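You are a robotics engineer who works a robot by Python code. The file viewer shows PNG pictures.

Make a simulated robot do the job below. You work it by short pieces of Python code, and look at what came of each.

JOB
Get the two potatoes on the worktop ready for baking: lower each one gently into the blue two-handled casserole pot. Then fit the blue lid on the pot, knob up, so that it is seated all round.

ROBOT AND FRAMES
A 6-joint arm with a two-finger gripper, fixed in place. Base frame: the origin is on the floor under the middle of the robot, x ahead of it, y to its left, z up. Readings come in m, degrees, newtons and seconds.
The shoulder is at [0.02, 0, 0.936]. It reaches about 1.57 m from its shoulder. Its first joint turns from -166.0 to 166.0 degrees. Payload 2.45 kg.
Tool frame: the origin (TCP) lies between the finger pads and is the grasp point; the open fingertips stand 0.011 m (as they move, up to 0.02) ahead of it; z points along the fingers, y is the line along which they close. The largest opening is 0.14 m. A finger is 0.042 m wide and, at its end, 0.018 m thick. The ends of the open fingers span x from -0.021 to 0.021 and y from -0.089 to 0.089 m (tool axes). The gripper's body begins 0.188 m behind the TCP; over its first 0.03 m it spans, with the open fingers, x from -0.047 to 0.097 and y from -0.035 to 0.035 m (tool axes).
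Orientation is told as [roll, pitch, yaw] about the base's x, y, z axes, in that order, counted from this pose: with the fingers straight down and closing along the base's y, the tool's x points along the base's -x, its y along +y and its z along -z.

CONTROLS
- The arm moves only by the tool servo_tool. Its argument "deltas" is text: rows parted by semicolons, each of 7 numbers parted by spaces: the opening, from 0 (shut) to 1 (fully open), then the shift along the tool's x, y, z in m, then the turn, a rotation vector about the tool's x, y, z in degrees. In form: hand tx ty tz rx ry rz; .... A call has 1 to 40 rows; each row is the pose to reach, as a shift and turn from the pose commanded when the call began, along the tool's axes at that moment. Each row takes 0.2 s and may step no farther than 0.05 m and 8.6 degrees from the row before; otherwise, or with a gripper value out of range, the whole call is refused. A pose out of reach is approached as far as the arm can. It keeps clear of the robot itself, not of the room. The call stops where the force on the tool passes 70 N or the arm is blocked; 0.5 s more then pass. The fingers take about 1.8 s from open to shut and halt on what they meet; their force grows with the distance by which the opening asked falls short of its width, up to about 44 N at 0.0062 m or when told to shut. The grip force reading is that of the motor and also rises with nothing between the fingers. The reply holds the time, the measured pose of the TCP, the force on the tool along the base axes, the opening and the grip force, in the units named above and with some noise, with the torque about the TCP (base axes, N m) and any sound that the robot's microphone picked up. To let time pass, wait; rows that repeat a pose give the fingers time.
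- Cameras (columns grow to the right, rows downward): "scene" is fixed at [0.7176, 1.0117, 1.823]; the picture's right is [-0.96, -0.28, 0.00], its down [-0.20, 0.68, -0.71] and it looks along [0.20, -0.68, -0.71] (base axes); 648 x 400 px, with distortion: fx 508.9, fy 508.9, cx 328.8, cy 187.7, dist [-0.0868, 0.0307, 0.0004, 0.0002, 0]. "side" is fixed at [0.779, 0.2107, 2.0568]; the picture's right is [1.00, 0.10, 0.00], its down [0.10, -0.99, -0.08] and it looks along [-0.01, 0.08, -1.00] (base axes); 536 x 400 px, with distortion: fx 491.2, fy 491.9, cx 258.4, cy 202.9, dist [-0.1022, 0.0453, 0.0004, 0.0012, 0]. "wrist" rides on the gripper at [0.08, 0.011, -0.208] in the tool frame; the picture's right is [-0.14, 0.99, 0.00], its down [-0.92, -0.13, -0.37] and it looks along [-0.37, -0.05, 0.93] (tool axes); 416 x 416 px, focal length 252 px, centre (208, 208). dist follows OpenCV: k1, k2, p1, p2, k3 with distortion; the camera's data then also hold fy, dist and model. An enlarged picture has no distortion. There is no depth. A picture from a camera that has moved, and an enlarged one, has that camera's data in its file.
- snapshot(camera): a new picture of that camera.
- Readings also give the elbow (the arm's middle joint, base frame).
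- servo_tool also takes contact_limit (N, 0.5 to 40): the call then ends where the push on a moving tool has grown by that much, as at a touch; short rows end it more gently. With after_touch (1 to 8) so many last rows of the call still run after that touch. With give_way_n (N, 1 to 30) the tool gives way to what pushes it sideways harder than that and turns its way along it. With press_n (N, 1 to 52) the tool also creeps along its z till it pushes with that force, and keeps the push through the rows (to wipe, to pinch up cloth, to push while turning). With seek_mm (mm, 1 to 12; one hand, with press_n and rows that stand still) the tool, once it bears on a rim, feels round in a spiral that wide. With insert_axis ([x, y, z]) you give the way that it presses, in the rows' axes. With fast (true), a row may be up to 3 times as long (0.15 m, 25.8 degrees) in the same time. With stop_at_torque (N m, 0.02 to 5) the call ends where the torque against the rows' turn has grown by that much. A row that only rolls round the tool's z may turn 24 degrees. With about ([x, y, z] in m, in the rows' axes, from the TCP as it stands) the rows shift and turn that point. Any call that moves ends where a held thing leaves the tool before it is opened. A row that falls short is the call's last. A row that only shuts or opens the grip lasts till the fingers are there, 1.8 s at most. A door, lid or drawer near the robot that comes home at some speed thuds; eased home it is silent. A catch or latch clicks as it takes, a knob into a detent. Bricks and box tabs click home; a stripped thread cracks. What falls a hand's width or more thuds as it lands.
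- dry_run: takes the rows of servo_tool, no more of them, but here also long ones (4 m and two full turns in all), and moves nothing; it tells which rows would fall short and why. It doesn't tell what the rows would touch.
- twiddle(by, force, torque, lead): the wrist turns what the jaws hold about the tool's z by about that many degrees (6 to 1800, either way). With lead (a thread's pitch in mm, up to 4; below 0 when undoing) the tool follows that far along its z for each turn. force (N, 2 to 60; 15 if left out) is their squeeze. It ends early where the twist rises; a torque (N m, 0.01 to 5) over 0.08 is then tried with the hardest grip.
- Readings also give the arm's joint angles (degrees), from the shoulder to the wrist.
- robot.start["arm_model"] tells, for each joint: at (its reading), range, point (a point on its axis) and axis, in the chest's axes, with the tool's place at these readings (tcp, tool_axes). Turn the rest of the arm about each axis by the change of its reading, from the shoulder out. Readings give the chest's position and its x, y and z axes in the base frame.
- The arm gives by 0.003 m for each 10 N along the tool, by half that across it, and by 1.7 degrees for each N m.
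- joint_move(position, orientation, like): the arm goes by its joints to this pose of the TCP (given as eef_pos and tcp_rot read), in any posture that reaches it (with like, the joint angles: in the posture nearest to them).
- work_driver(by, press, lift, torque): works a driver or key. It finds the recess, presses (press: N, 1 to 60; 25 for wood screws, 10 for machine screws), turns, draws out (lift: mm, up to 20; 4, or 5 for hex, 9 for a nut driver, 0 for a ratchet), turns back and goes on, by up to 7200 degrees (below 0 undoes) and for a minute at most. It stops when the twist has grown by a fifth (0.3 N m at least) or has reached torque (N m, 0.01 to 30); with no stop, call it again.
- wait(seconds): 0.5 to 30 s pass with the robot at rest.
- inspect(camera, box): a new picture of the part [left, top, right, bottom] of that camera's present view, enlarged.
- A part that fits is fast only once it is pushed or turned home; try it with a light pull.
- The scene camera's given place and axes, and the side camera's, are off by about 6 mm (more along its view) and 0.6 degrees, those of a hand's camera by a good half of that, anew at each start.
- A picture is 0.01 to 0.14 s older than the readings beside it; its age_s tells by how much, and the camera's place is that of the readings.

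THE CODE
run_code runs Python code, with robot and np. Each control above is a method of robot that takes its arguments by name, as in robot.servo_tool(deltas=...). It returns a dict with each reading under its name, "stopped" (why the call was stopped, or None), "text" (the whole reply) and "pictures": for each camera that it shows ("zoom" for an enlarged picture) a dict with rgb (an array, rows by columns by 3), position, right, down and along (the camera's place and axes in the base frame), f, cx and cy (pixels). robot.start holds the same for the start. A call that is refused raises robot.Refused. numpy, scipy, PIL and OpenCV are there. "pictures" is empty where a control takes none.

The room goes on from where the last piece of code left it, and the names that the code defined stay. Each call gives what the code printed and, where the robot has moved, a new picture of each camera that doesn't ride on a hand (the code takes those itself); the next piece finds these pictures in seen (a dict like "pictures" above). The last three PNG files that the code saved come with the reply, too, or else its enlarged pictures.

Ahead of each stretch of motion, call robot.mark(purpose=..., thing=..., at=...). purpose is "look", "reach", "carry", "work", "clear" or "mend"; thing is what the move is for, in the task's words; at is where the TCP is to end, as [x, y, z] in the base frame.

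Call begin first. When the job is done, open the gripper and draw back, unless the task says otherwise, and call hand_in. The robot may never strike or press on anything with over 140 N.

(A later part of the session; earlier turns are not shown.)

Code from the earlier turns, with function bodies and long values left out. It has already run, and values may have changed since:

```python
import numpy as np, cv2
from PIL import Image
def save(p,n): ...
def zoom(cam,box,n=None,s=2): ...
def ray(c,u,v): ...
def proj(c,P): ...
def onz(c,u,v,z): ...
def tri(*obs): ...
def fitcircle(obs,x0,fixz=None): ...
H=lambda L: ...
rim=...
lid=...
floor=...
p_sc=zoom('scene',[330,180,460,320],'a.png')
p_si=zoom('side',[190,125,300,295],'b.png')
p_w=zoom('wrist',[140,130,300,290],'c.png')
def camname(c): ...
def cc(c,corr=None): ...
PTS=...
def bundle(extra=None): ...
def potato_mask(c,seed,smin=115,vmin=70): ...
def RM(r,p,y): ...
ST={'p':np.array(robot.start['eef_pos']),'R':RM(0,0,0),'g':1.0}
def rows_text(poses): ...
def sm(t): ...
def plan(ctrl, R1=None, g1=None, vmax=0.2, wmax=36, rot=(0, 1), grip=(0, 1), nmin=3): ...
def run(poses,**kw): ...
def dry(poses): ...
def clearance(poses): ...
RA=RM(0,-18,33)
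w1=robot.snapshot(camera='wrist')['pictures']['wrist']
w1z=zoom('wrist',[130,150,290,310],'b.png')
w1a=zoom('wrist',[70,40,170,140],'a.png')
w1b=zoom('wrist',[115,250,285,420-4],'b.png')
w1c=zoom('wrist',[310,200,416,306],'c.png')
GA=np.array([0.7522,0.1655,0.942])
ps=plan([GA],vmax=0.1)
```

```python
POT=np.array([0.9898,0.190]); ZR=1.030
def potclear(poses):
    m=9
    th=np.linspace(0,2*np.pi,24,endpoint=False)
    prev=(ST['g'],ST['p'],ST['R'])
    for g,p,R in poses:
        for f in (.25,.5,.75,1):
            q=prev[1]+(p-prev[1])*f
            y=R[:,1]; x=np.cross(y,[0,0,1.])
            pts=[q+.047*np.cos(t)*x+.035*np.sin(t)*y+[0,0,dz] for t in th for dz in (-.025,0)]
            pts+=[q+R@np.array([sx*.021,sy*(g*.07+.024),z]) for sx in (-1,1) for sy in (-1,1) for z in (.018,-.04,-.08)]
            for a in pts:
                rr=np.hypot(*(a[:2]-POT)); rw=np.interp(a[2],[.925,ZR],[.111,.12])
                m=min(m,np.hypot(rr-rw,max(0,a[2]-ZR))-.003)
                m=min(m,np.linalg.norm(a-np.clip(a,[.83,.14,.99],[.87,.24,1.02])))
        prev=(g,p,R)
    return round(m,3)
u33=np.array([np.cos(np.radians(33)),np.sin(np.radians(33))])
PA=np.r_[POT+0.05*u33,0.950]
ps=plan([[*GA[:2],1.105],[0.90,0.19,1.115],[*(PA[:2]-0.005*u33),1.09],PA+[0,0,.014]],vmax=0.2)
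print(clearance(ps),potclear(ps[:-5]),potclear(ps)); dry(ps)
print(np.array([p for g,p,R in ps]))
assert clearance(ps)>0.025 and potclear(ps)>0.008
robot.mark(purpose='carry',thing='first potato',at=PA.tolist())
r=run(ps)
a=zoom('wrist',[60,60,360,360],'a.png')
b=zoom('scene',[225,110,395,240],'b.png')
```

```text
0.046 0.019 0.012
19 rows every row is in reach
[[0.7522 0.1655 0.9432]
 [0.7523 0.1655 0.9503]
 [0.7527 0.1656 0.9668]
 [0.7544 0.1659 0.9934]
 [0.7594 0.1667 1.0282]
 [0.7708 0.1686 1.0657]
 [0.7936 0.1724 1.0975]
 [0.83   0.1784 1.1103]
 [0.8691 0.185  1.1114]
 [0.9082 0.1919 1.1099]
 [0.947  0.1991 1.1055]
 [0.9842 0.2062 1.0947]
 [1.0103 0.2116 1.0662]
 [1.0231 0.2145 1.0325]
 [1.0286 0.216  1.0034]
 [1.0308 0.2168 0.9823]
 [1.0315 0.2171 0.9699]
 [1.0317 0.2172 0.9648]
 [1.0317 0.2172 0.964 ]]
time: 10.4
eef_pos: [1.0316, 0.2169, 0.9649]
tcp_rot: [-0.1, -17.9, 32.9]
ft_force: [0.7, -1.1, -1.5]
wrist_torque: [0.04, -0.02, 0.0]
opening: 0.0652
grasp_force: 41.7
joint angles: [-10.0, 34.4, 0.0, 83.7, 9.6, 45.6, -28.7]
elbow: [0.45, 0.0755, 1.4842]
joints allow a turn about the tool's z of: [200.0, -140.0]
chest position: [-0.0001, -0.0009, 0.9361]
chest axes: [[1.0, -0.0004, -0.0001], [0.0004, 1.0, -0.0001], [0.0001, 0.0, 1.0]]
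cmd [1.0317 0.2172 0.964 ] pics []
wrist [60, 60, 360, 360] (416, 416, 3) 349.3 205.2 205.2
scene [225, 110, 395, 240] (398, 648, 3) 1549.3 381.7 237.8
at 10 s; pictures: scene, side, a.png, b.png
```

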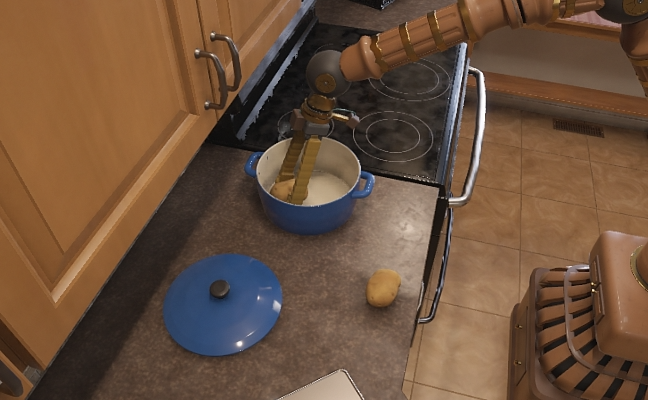

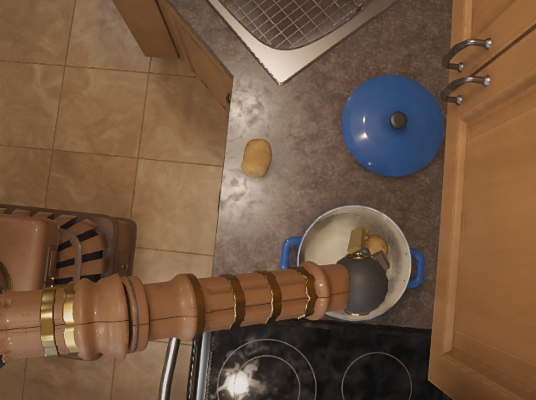

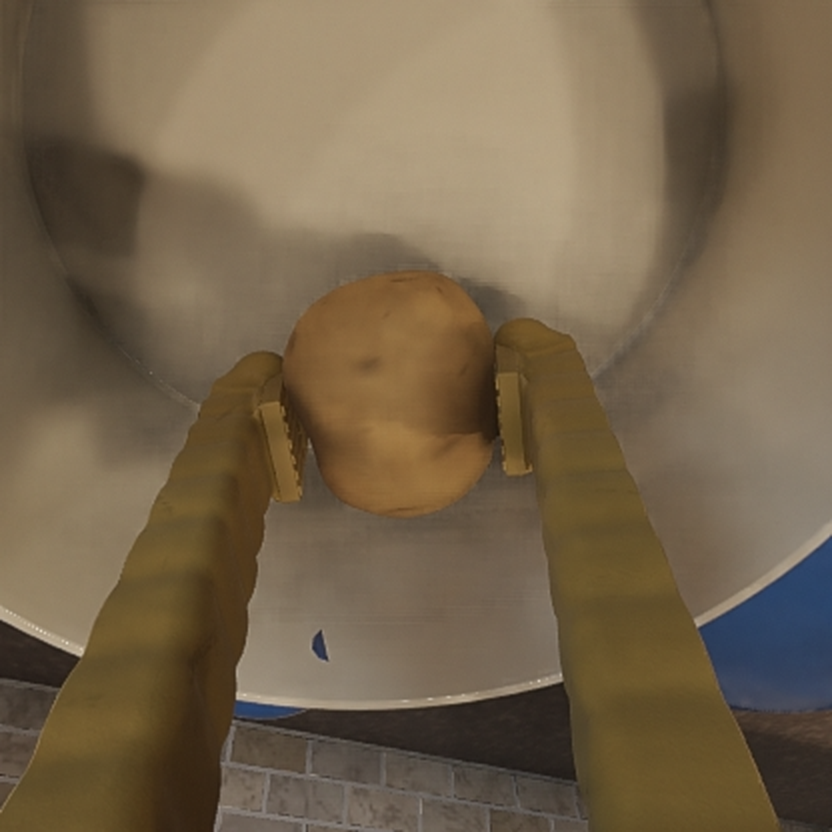

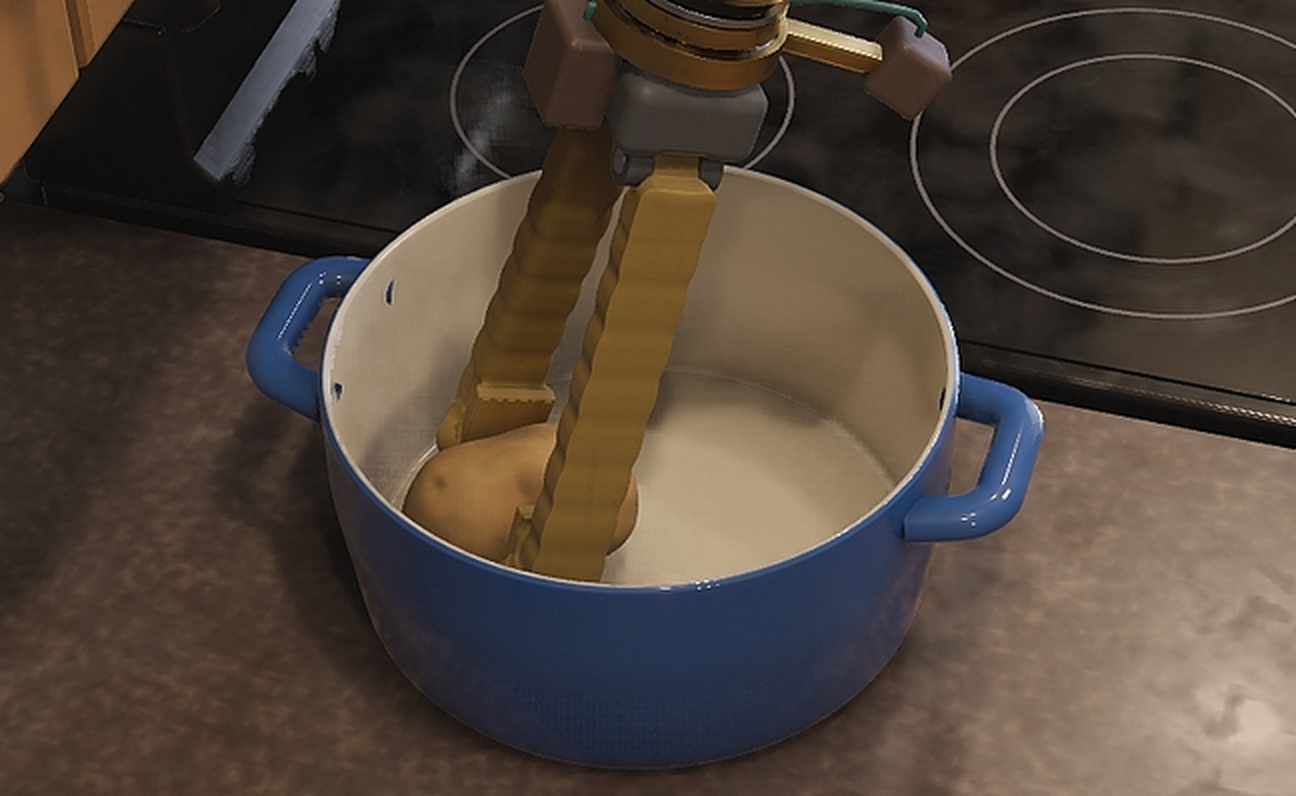

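```python
w2=robot.snapshot(camera='wrist')['pictures']['wrist']; w2z=a
Image.fromarray(w2['rgb']).resize((832,832),Image.LANCZOS).save('a.png')
def down_to(z,step=0.002,lim=2.5):
    p=ST['p']; n=int(np.ceil((p[2]-z)/step))
    return run([(ST['g'],np.array([p[0],p[1],p[2]+(z-p[2])*(i+1)/n]),ST['R']) for i in range(n)],contact_limit=lim)
r=down_to(0.942,0.0025)
```

```text
STOPPED stopped in row 9: the force on the tool changed by as much as was asked; the commanded pose now lies on the row's line, as far along as the tool got
time: 12.6
eef_pos: [1.0321, 0.2157, 0.9486]
tcp_rot: [-0.1, -18.0, 32.9]
ft_force: [0.1, -0.6, -1.3]
wrist_torque: [-0.02, 0.0, 0.03]
opening: 0.0652
grasp_force: 40.7
joint angles: [-10.0, 35.0, 0.0, 84.5, 9.9, 44.3, -29.1]
elbow: [0.4562, 0.0771, 1.4827]
joints allow a turn about the tool's z of: [200.0, -140.0]
chest position: [-0.0001, -0.0009, 0.9361]
chest axes: [[1.0, -0.0004, -0.0001], [0.0004, 1.0, 0.0], [0.0001, 0.0, 1.0]]
stopped in row 9: the force on the tool changed by as much as was asked; the commanded pose now lies on the row's line, as far along as the tool got
cmd [1.0321 0.2157 0.9486] pics []
at 13 s; pictures: scene, side, a.png
```

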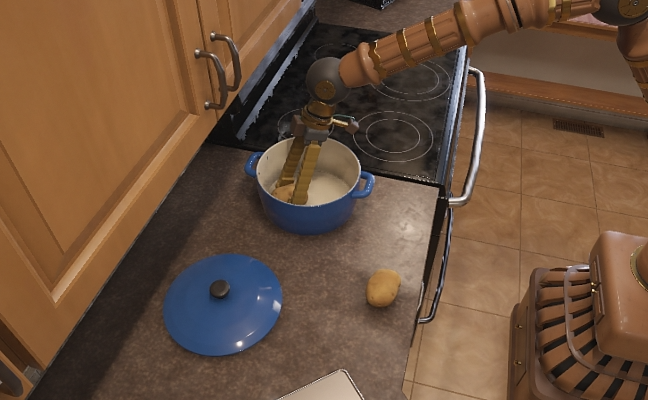

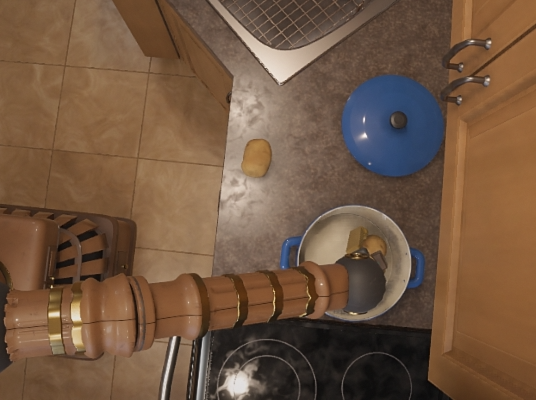

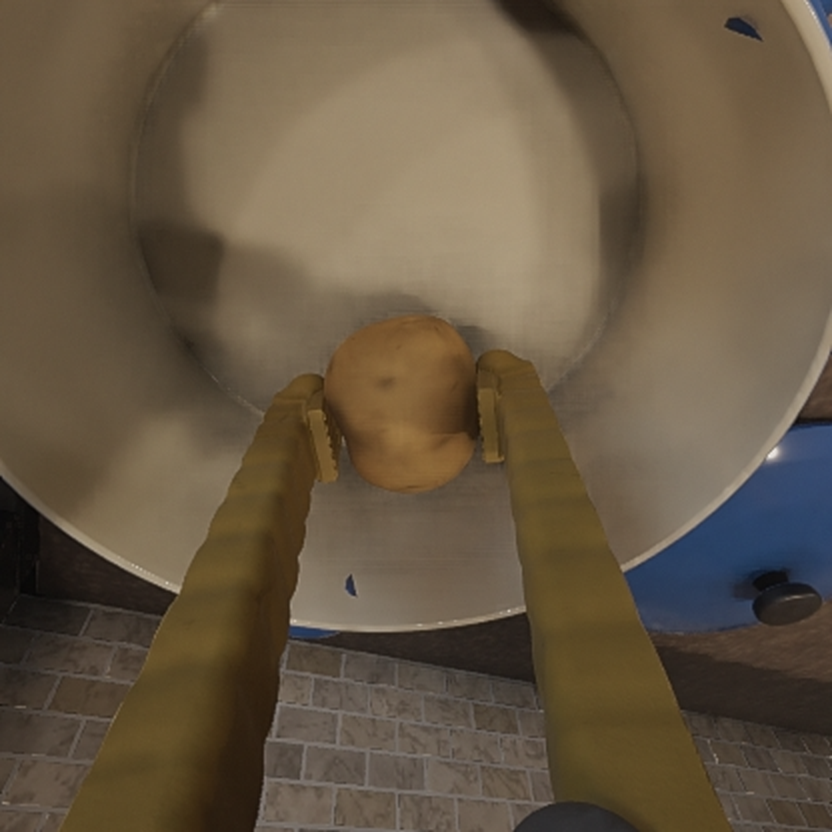

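```python
w3=robot.snapshot(camera='wrist')['pictures']['wrist']
Image.fromarray(w3['rgb']).resize((832,832),Image.LANCZOS).save('a.png')
w3k=zoom('wrist',[346,275,416,345],'b.png')
w3l=zoom('wrist',[296,215,416,335],'c.png')
```

```text
wrist [346, 275, 416, 345] (416, 416, 3) 1496.9 -820.1 -398.2
wrist [296, 215, 416, 335] (416, 416, 3) 873.2 -305.1 -24.3
at 13 s; pictures: a.png, b.png, c.png
```

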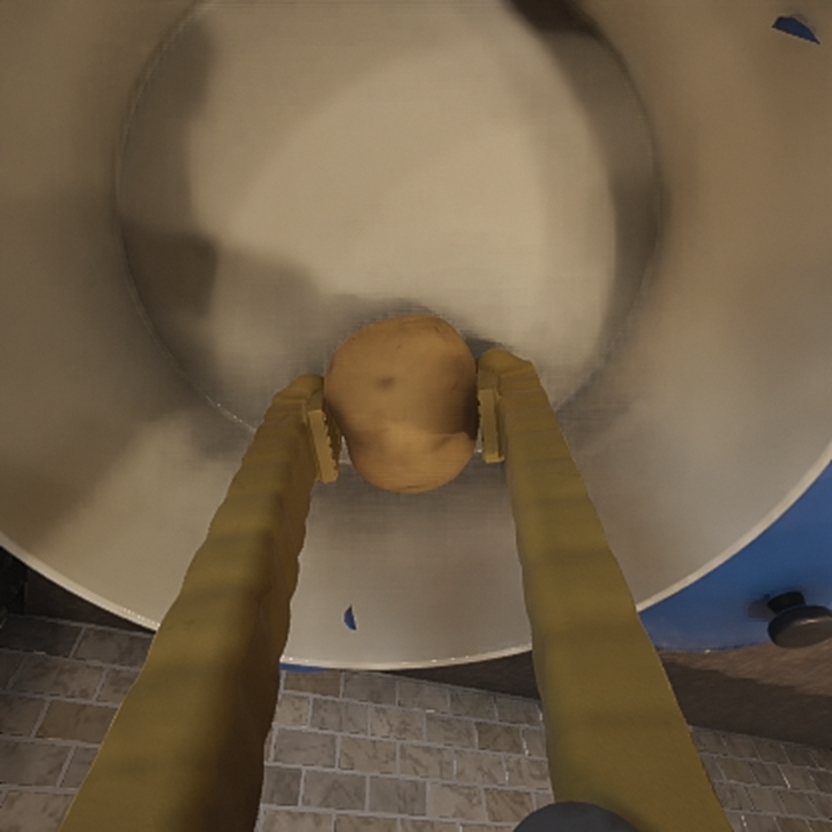

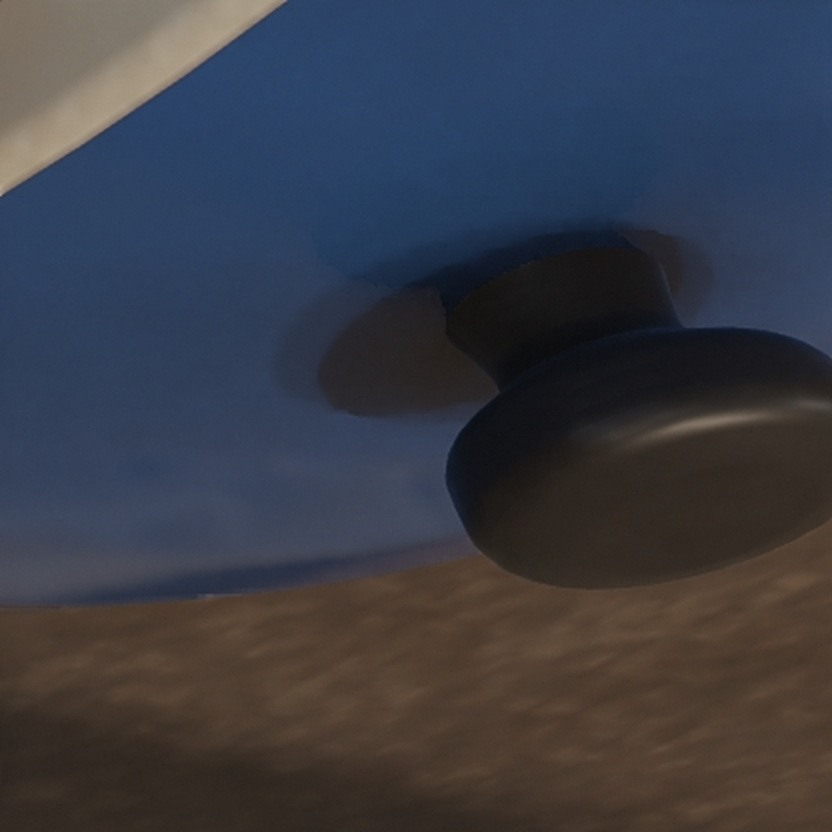

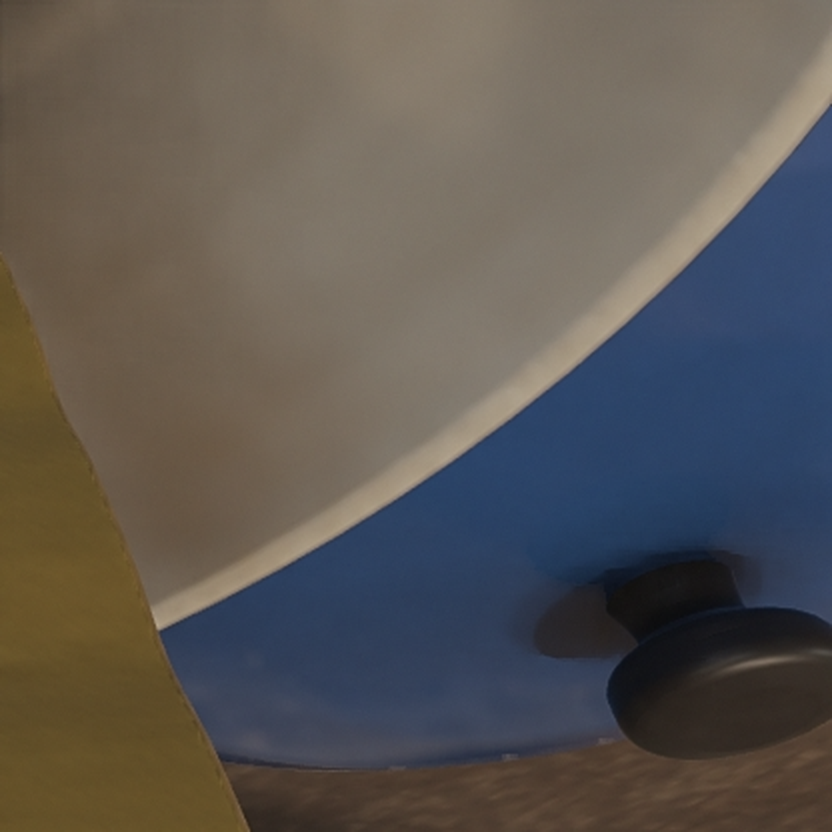

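```python
ST['p']=np.array([PA[0],PA[1],0.9484])
top=np.array([0.985,0.215,1.085])
ps0=[(0.086/0.14,ST['p'].copy(),RA)]
g0=ST['g']; ST['g']=0.086/0.14
ps=plan([ST['p']-0.085*RA[:,2],top],vmax=0.17)
print(clearance(ps),potclear(ps)); ST['g']=g0
robot.mark(purpose='clear',thing='first potato',at=top.tolist())
r=run(ps0+ps)
w4=robot.snapshot(camera='wrist')['pictures']['wrist']
Image.fromarray(w4['rgb']).resize((832,832),Image.LANCZOS).save('a.png')
```

```text
0.061 0.009
time: 15.1
eef_pos: [0.9862, 0.2155, 1.0834]
tcp_rot: [-0.2, -18.0, 32.9]
ft_force: [-0.5, 0.0, -0.4]
wrist_torque: [0.06, 0.01, 0.0]
opening: 0.0859
grasp_force: 0.0
joint angles: [-10.4, 27.5, 0.0, 83.0, 8.4, 53.1, -26.6]
elbow: [0.3791, 0.0639, 1.532]
joints allow a turn about the tool's z of: [200.0, -140.0]
chest position: [-0.0001, -0.0009, 0.9361]
chest axes: [[1.0, -0.0004, -0.0001], [0.0004, 1.0, 0.0], [0.0001, 0.0, 1.0]]
cmd [0.985 0.215 1.085] pics []
at 15 s; pictures: scene, side, a.png
```

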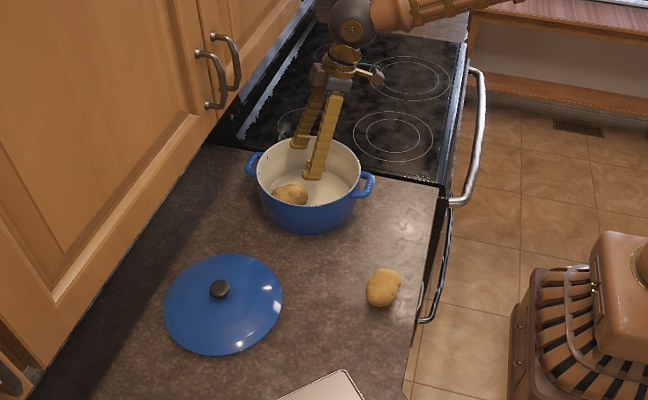

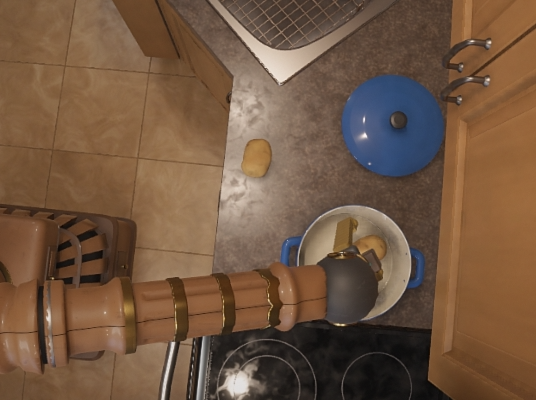

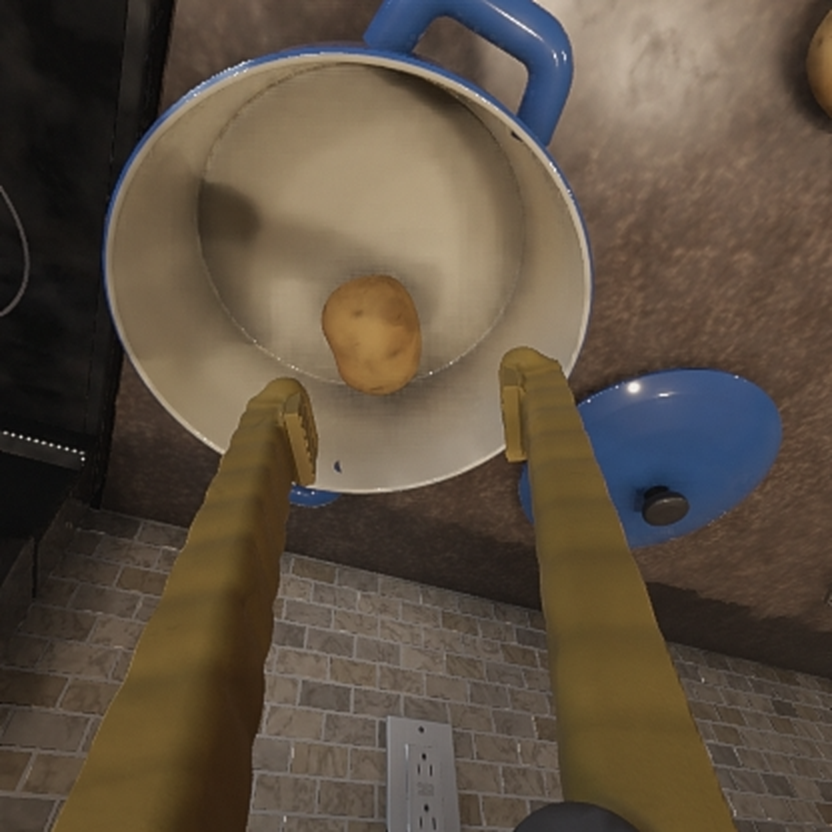

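```python
w4p=zoom('wrist',[45,5,305,265],'a.png')
w4l=zoom('wrist',[255,155,400,300],'b.png')
w4k=zoom('wrist',[297,217,367,287],'c.png')
```

```text
wrist [45, 5, 305, 265] (416, 416, 3) 403.0 260.8 324.8
wrist [255, 155, 400, 300] (416, 416, 3) 722.6 -134.8 152.1
wrist [297, 217, 367, 287] (416, 416, 3) 1496.9 -528.9 -53.5
at 15 s; pictures: a.png, b.png, c.png
```

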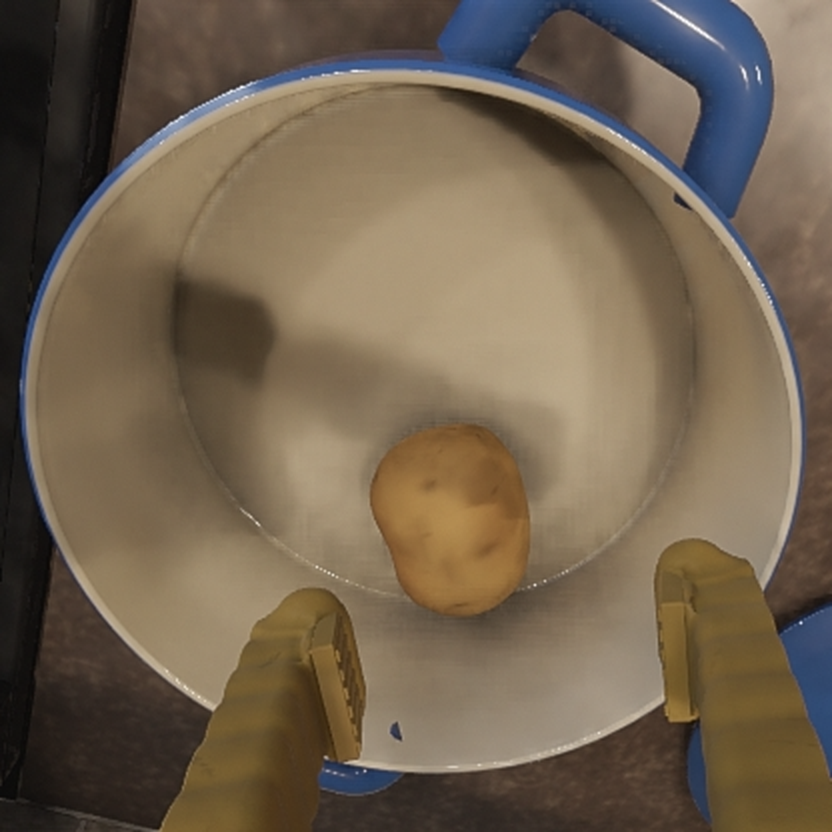

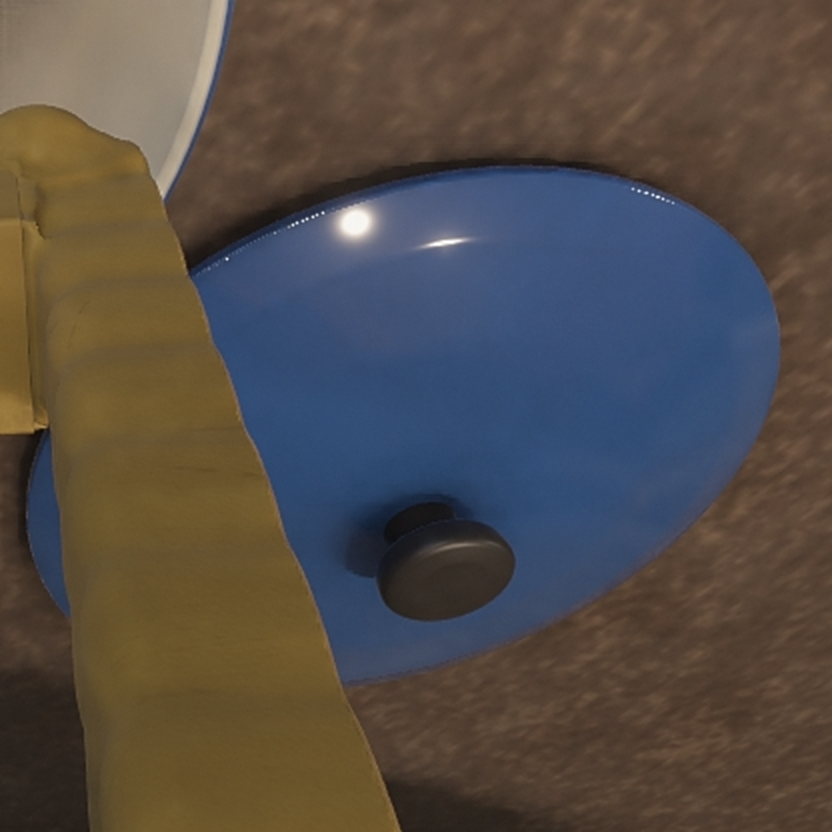

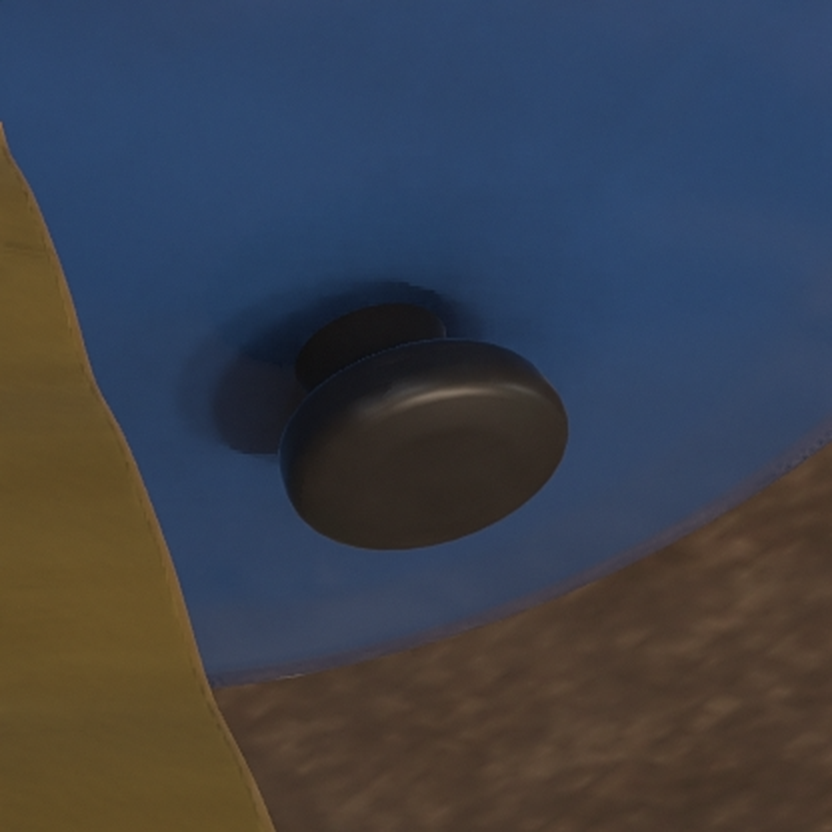

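```python
PTS['m2']+=[(w2z,320,646),(w3,350,618),(w4p,397,731)]
PTS['knobtop']+=[(w4k,438,474),(w3k,680,507)]
rim.append((w4p,H([(400,69),(26,400),(801,430),(455,773),(130,166),(680,174),(120,635),(600,740)])))
rim.append((w3,H([(10,543),(140,625),(380,669),(510,654),(660,603),(820,476)])))
floor.append((w4p,H([(400,85),(172,340),(695,350),(250,517),(340,581),(560,576),(640,508),(225,176)])))
lid.append((w4l,H([(530,168),(779,340),(27,515),(230,259),(400,676),(600,598),(720,497),(700,211)])))
CORR,P,C=bundle()
print('B',tri((cc(w1c),310/2,340/2),(cc(p_si),591/2,155/2),(cc(p_sc),579/2,610/2)))
print('A now',onz(cc(w4p),450/2,515/2,0.947), 'near end s', (onz(cc(w4p),455/2,422/2,0.947)[:2]-POT)@u33)
RB=RM(0,-8,84); GB=np.array([0.7637,0.4045,0.941])
ps=plan([[0.84,0.335,1.09],GB-0.12*RB[:,2],GB],RB,0.72,vmax=0.2,rot=(0,.7),grip=(0.1,.5)); dry(ps)
print(clearance(ps),potclear(ps)); print(np.array([p for g,p,R in ps]))
```

```text
rms 0.6923560371134906 max 2.9595475666475135 prior [-0.4  0.1  0.   0.7  1.5  0.4  1.  -0.4  0.8  0.3  0.6  0.2  0.6  0.9
 -0.4  0.1  1.7 -0.9]
scene [-0.0015  0.0004  0.0001] [0.3057 0.6808 0.1604]
side [ 0.004  -0.0018  0.0059] [0.1214 0.2607 0.0706]
wrist [ 0.0013  0.0019 -0.0014] [ 0.0217  0.4194 -0.231 ]
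m1 [1.1027 0.1613 1.0114] [0.0011 0.0014 0.0023]
m2 [1.1029 0.2195 1.0103] [0.0009 0.0013 0.0021]
h1t [1.0443 0.4828 1.4811] [0.0013 0.0016 0.0022]
h1b [1.0443 0.4825 1.3974] [0.0012 0.0015 0.0023]
h2t [1.0444 0.435  1.481 ] [0.0013 0.0016 0.0023]
doorc [1.0441 0.0424 1.3518] [0.0012 0.0016 0.0024]
eye [0.7806 0.1813 0.9614] [0.0009 0.0013 0.0022]
eye2 [0.7294 0.146  0.9642] [0.001  0.0013 0.0023]
sink [0.8043 0.5942 0.9218] [0.0008 0.0013 0.0021]
cc1 [0.6908 0.5993 0.9179] [0.0009 0.0013 0.0022]
cc2 [0.6899 0.0544 0.9179] [0.001  0.0014 0.0022]
hob [0.7069 0.0344 0.9282] [0.0011 0.0014 0.0024]
knobtop [1.0759 0.5162 0.9775] [0.0008 0.0014 0.0021]
rim [0.9898 0.1909 1.0307 0.1193] [0.0008 0.0013 0.0021 0.0002]
floor [0.9897 0.1906 0.9263 0.1076] [0.0009 0.0013 0.0021 0.0003]
lid [1.0755 0.5169 0.9291 0.1219] [0.0007 0.0014 0.0021 0.0003]
B (array([0.7648, 0.4045, 0.9418]), [0.0009, 0.0009, 0.0004])
A now [1.0295 0.2121 0.947 ] near end s 0.003512414927167771
16 rows every row is in reach
0.071 0.027
[[0.9839 0.2159 1.085 ]
 [0.9772 0.2215 1.0853]
 [0.9622 0.2338 1.0857]
 [0.9394 0.2525 1.0861]
 [0.9121 0.2749 1.0862]
 [0.8841 0.2976 1.0857]
 [0.8559 0.32   1.0843]
 [0.8276 0.342  1.0813]
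 [0.7991 0.3627 1.0741]
 [0.7782 0.3792 1.0507]
 [0.7686 0.39   1.0181]
 [0.7648 0.397  0.987 ]
 [0.7637 0.4012 0.9631]
 [0.7636 0.4035 0.9483]
 [0.7637 0.4044 0.942 ]
 [0.7637 0.4045 0.941 ]]
at 15 s; pictures: scene, side
```

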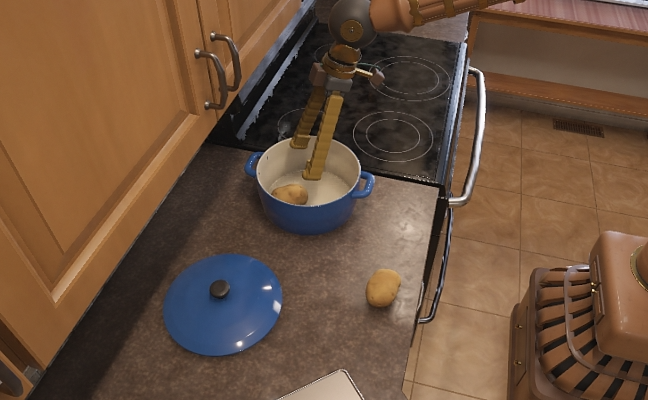

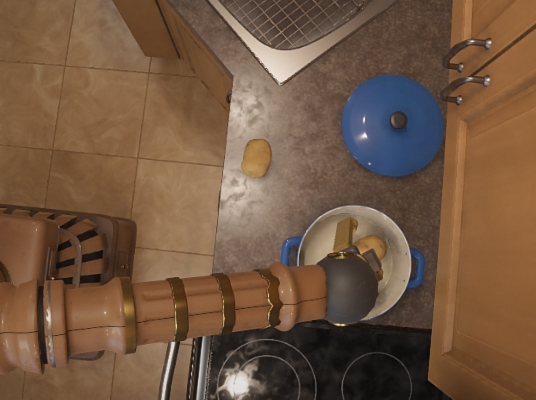

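```python
GB=np.array([0.7644,0.4040,0.942])
ps=plan([[0.84,0.335,1.09],GB-0.12*RB[:,2],GB],RB,0.72,vmax=0.2,rot=(0,.7),grip=(0.1,.5))
ps.append((0.056/0.14,GB,RB))
robot.mark(purpose='reach',thing='second potato',at=GB.tolist())
r=run(ps)
w5=robot.snapshot(camera='wrist')['pictures']['wrist']
Image.fromarray(w5['rgb']).resize((832,832),Image.LANCZOS).save('a.png')
b=zoom('scene',[320,240,450,330],'b.png')
pot_si2=zoom('side',[270,198,435,328],'c.png')
```

```text
time: 19.7
eef_pos: [0.7654, 0.4046, 0.9415]
tcp_rot: [0.1, -8.0, 83.7]
ft_force: [-0.8, -0.3, 1.0]
wrist_torque: [0.0, -0.02, 0.01]
opening: 0.0627
grasp_force: 29.5
joint angles: [-25.9, 26.1, 0.0, 99.9, 8.9, 50.1, -63.3]
elbow: [0.3369, 0.1528, 1.5442]
joints allow a turn about the tool's z of: [230.0, -110.0]
chest position: [-0.0001, -0.0008, 0.9361]
chest axes: [[1.0, -0.0004, -0.0001], [0.0004, 1.0, -0.0001], [0.0001, 0.0001, 1.0]]
cmd [0.7644 0.404  0.942 ] pics []
scene [320, 240, 450, 330] (398, 648, 3) 2212.4 76.9 -227.6
side [270, 198, 435, 328] (396, 536, 3) 1471.1 -18.5 14.9
at 20 s; pictures: scene, side, a.png, b.png, c.png
```

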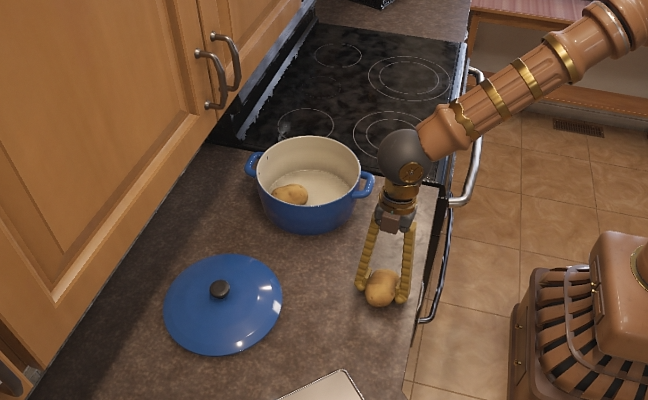

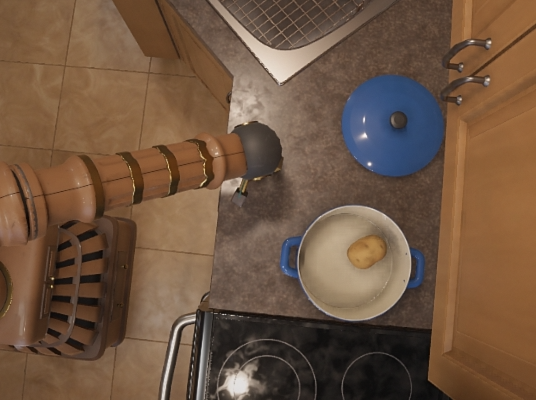

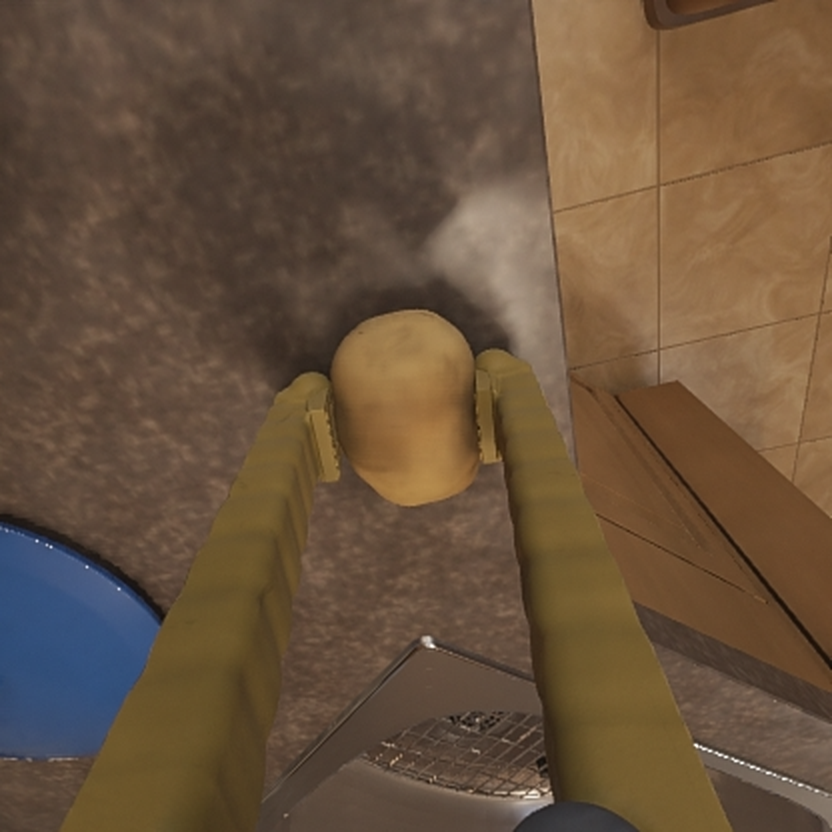

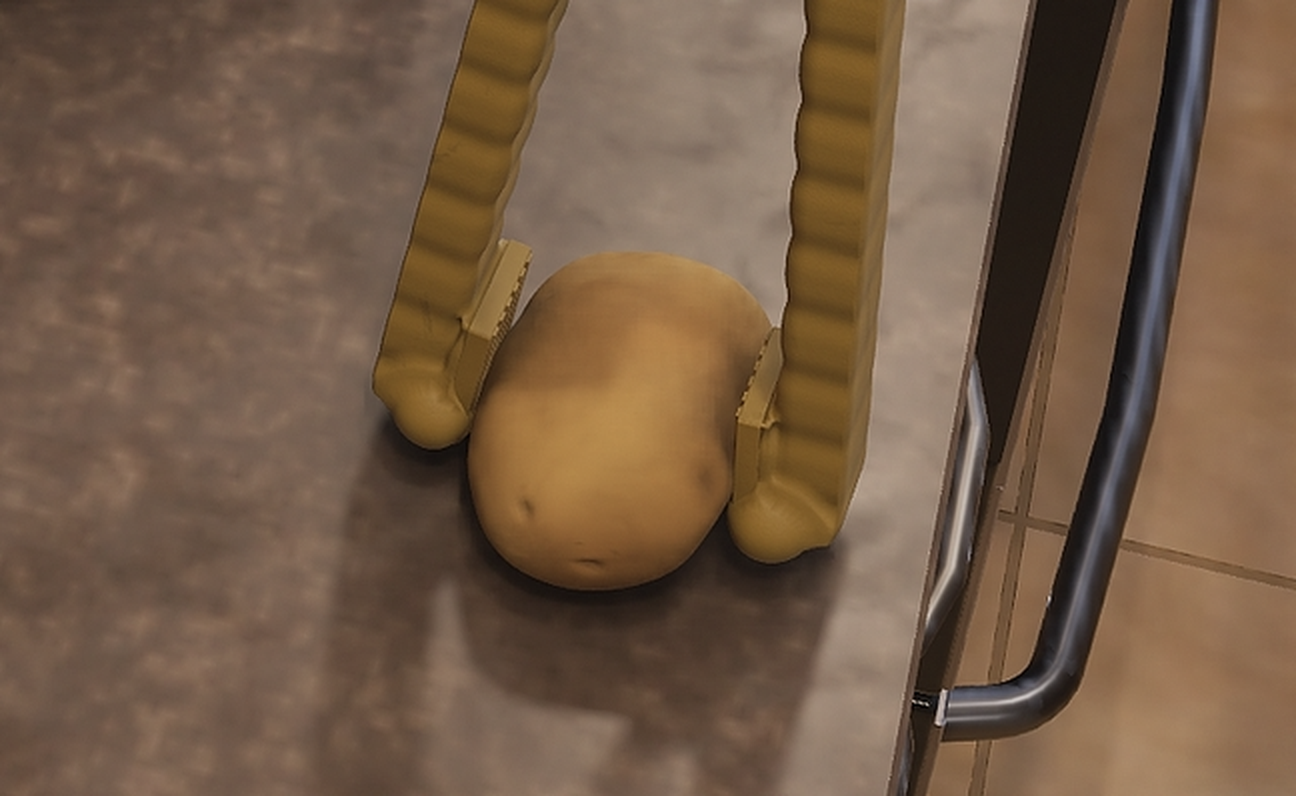

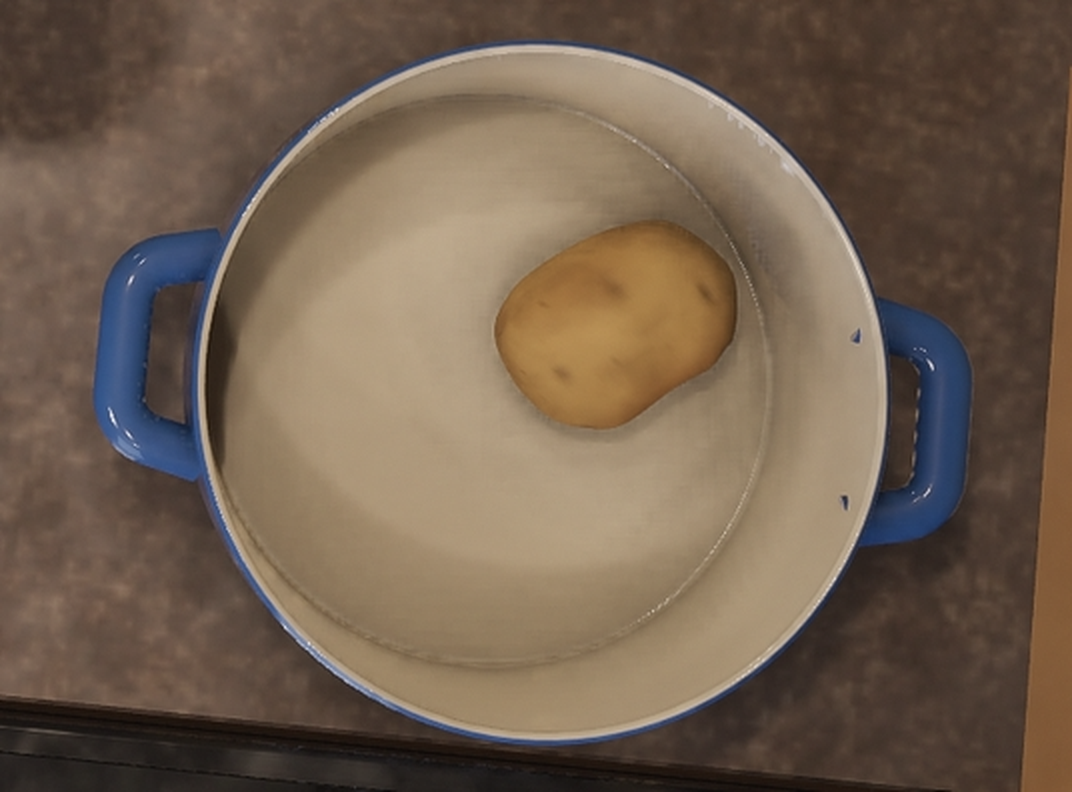

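```python
m,ct=potato_mask(pot_si2,(308,162),120,60)
QA=np.array([onz(cc(pot_si2),u+.5,v+.5,0.947)[:2] for u,v in ct])[::6]; print(QA.mean(0),((QA-POT)@u33).min(),((QA-POT)@u33).max())
m,ct=potato_mask(p_si,(295,77)); QB=np.array([onz(cc(p_si),u+.5,v+.5,0.941)[:2] for u,v in ct])[::5]-GB[:2]
def r2(a): a=np.radians(a); return np.array([[np.cos(a),-np.sin(a)],[np.sin(a),np.cos(a)]])
QBl=QB@r2(84); print(QBl.min(0),QBl.max(0))
F=np.array([[sx*.021,sy*w] for sx in(-1,1) for sy in(-1,1) for w in(.032,.061)])
L=np.r_[QBl,F]
from scipy.spatial.distance import cdist
for yaw in (20,33,45,55,65,84):
    best=(-1,)
    for dx in np.arange(-.07,0,.002):
        for dy in np.arange(-.07,.02,.002):
            Q=L@r2(yaw).T+POT+[dx,dy]
            if np.linalg.norm(POT+[dx,dy]-QA.mean(0))<.085: continue
            c=min(cdist(Q,QA).min(),.109-np.linalg.norm(Q-POT,axis=1).max())
            if c>best[0]: best=(c,dx,dy)
    print(yaw,np.array(best))
```

```text
[1.0336 0.2167] 0.006416053331057246 0.09760672864285547
[-0.0446 -0.0338] [0.0458 0.0297]
20 [ 0.0129 -0.048  -0.018 ]
33 [ 0.0125 -0.042  -0.03  ]
45 [ 0.012 -0.038 -0.036]
55 [ 0.0116 -0.032  -0.042 ]
65 [ 0.0106 -0.024  -0.048 ]
84 [ 0.0078 -0.008  -0.056 ]
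at 20 s; pictures: none, as the robot has not moved
```

```python
RB2=RM(0,-8,40); PB=np.r_[POT+[-0.040,-0.033],0.949]
ps=plan([[*GB[:2],1.10],[0.86,0.275,1.115],[PB[0]+.002,PB[1]+0.001,1.10],[*PB[:2],1.01],PB+[0,0,.012]],RB2,vmax=0.2,rot=(.15,.68))
print(clearance(ps),potclear(ps[:-6]),potclear(ps)); dry(ps)
print(np.array([p for g,p,R in ps]))
assert clearance(ps)>0.025 and potclear(ps)>0.007
robot.mark(purpose='carry',thing='second potato',at=PB.tolist())
r=run(ps)
if not r['stopped'] and r['opening']>0.06 and r['ft_force'][2]<0.5:
    r=down_to(0.942,0.0025)
w6=robot.snapshot(camera='wrist')['pictures']['wrist']
Image.fromarray(w6['rgb']).resize((832,832),Image.LANCZOS).save('a.png')
b=zoom('scene',[225,110,395,240],'b.png')
```

```text
0.069 0.019 0.01
21 rows every row is in reach
[[0.7644 0.404  0.943 ]
 [0.7644 0.404  0.9488]
 [0.7646 0.4037 0.9626]
 [0.7654 0.4026 0.9855]
 [0.7679 0.3993 1.0165]
 [0.7737 0.3914 1.0522]
 [0.7855 0.3755 1.0855]
 [0.805  0.3492 1.1054]
 [0.8281 0.3182 1.1096]
 [0.8514 0.2871 1.1111]
 [0.8751 0.2562 1.1108]
 [0.8988 0.2255 1.1086]
 [0.9225 0.1952 1.1029]
 [0.9436 0.1679 1.0859]
 [0.9507 0.1575 1.0521]
 [0.9502 0.1572 1.0196]
 [0.9499 0.1571 0.994 ]
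 [0.9498 0.157  0.9761]
 [0.9498 0.157  0.9658]
 [0.9498 0.157  0.9616]
 [0.9498 0.157  0.961 ]]
STOPPED stopped in row 8: the held thing left the tool; the commanded pose is now the measured one
time: 21.7
eef_pos: [0.8, 0.3589, 1.0947]
tcp_rot: [-0.1, -8.0, 67.4]
ft_force: [0.3, -0.4, -0.2]
wrist_torque: [-0.02, 0.02, 0.03]
opening: 0.0566
grasp_force: 0.2
joint angles: [-22.6, 21.2, 0.0, 90.7, 6.4, 62.6, -47.4]
elbow: [0.2961, 0.116, 1.5732]
joints allow a turn about the tool's z of: [220.0, -120.0]
chest position: [-0.0001, -0.0008, 0.9361]
chest axes: [[1.0, -0.0004, -0.0001], [0.0004, 1.0, -0.0001], [0.0001, 0.0001, 1.0]]
stopped in row 8: the held thing left the tool; the commanded pose is now the measured one
cmd [0.8    0.3589 1.0947] pics []
scene [225, 110, 395, 240] (398, 648, 3) 1549.3 381.7 237.8
at 22 s; pictures: scene, side, a.png, b.png
```

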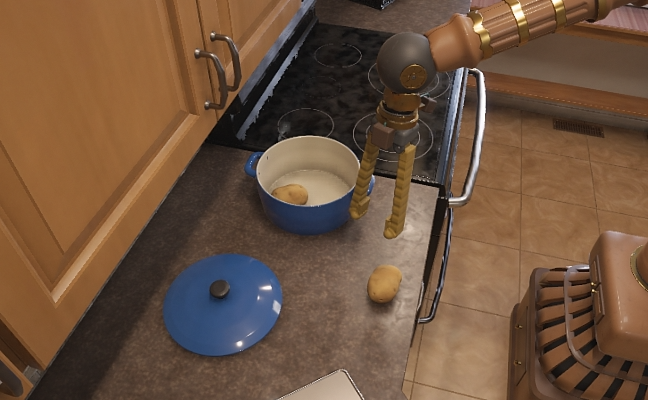

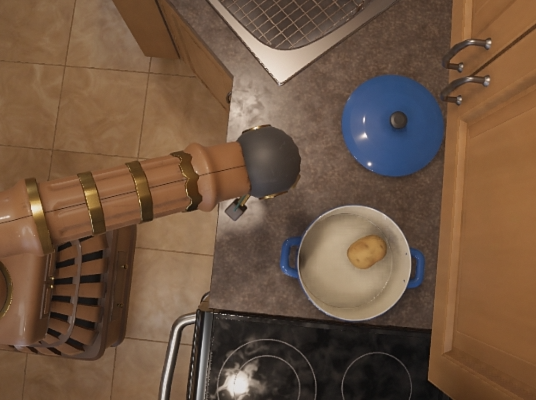

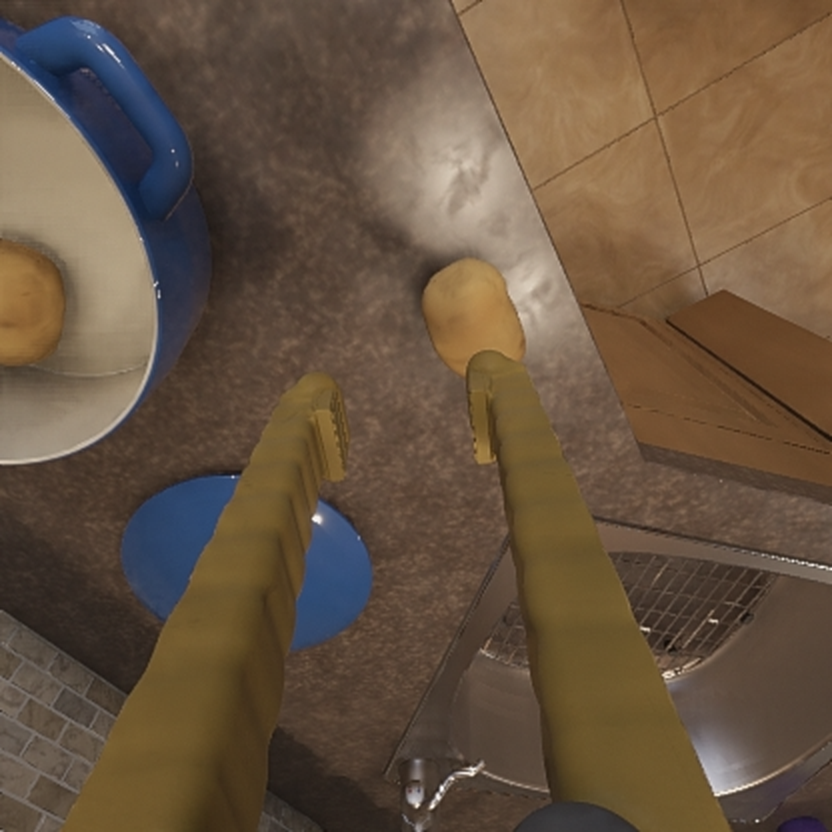

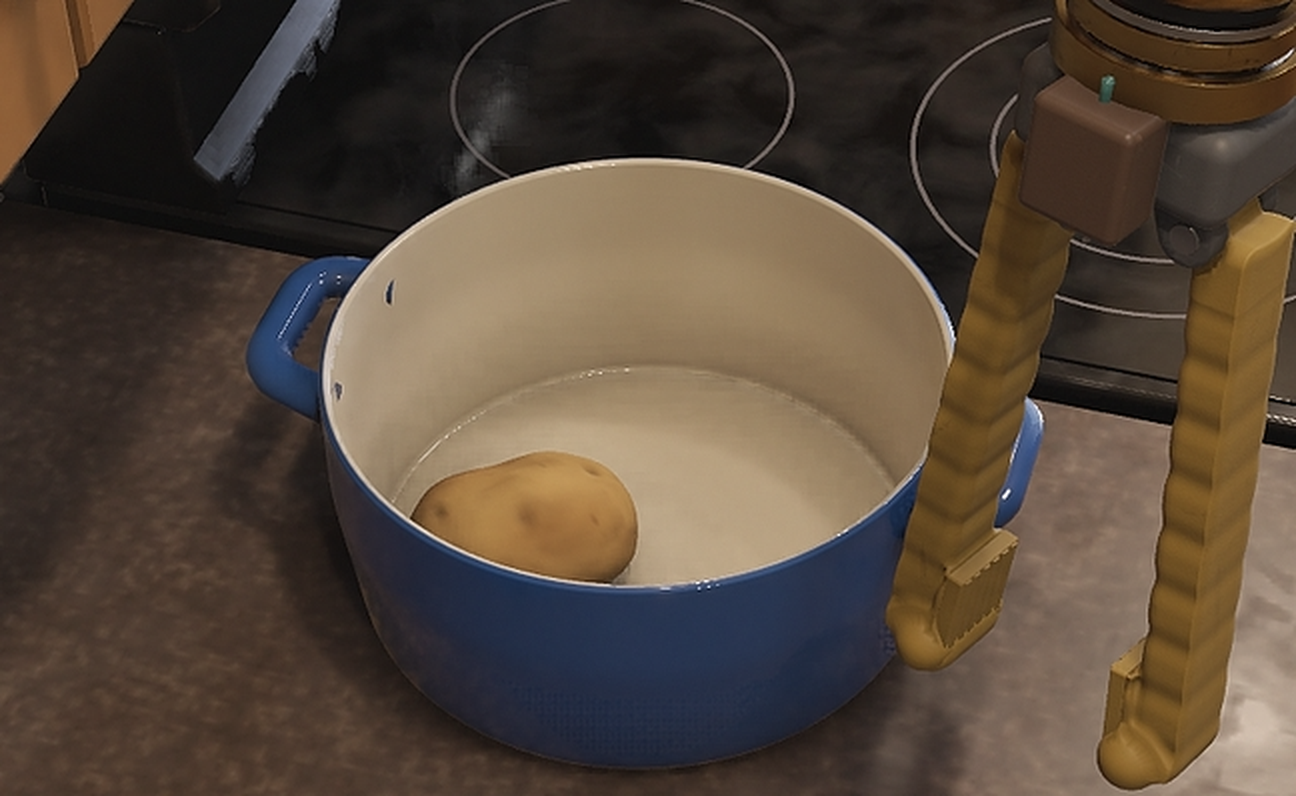

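```python
ST['R']=RM(*r['tcp_rot']); ST['g']=0.056/0.14
q_sc=zoom('scene',[320,240,450,330],'a.png')
q_w=zoom('wrist',[192,113,282,203],'b.png')
q_f=zoom('wrist',[135,150,285,300],'c.png')
```

```text
scene [320, 240, 450, 330] (398, 648, 3) 2212.4 76.9 -227.6
wrist [192, 113, 282, 203] (416, 416, 3) 1164.2 74.0 439.1
wrist [135, 150, 285, 300] (416, 416, 3) 698.5 202.5 160.9
at 22 s; pictures: a.png, b.png, c.png
```

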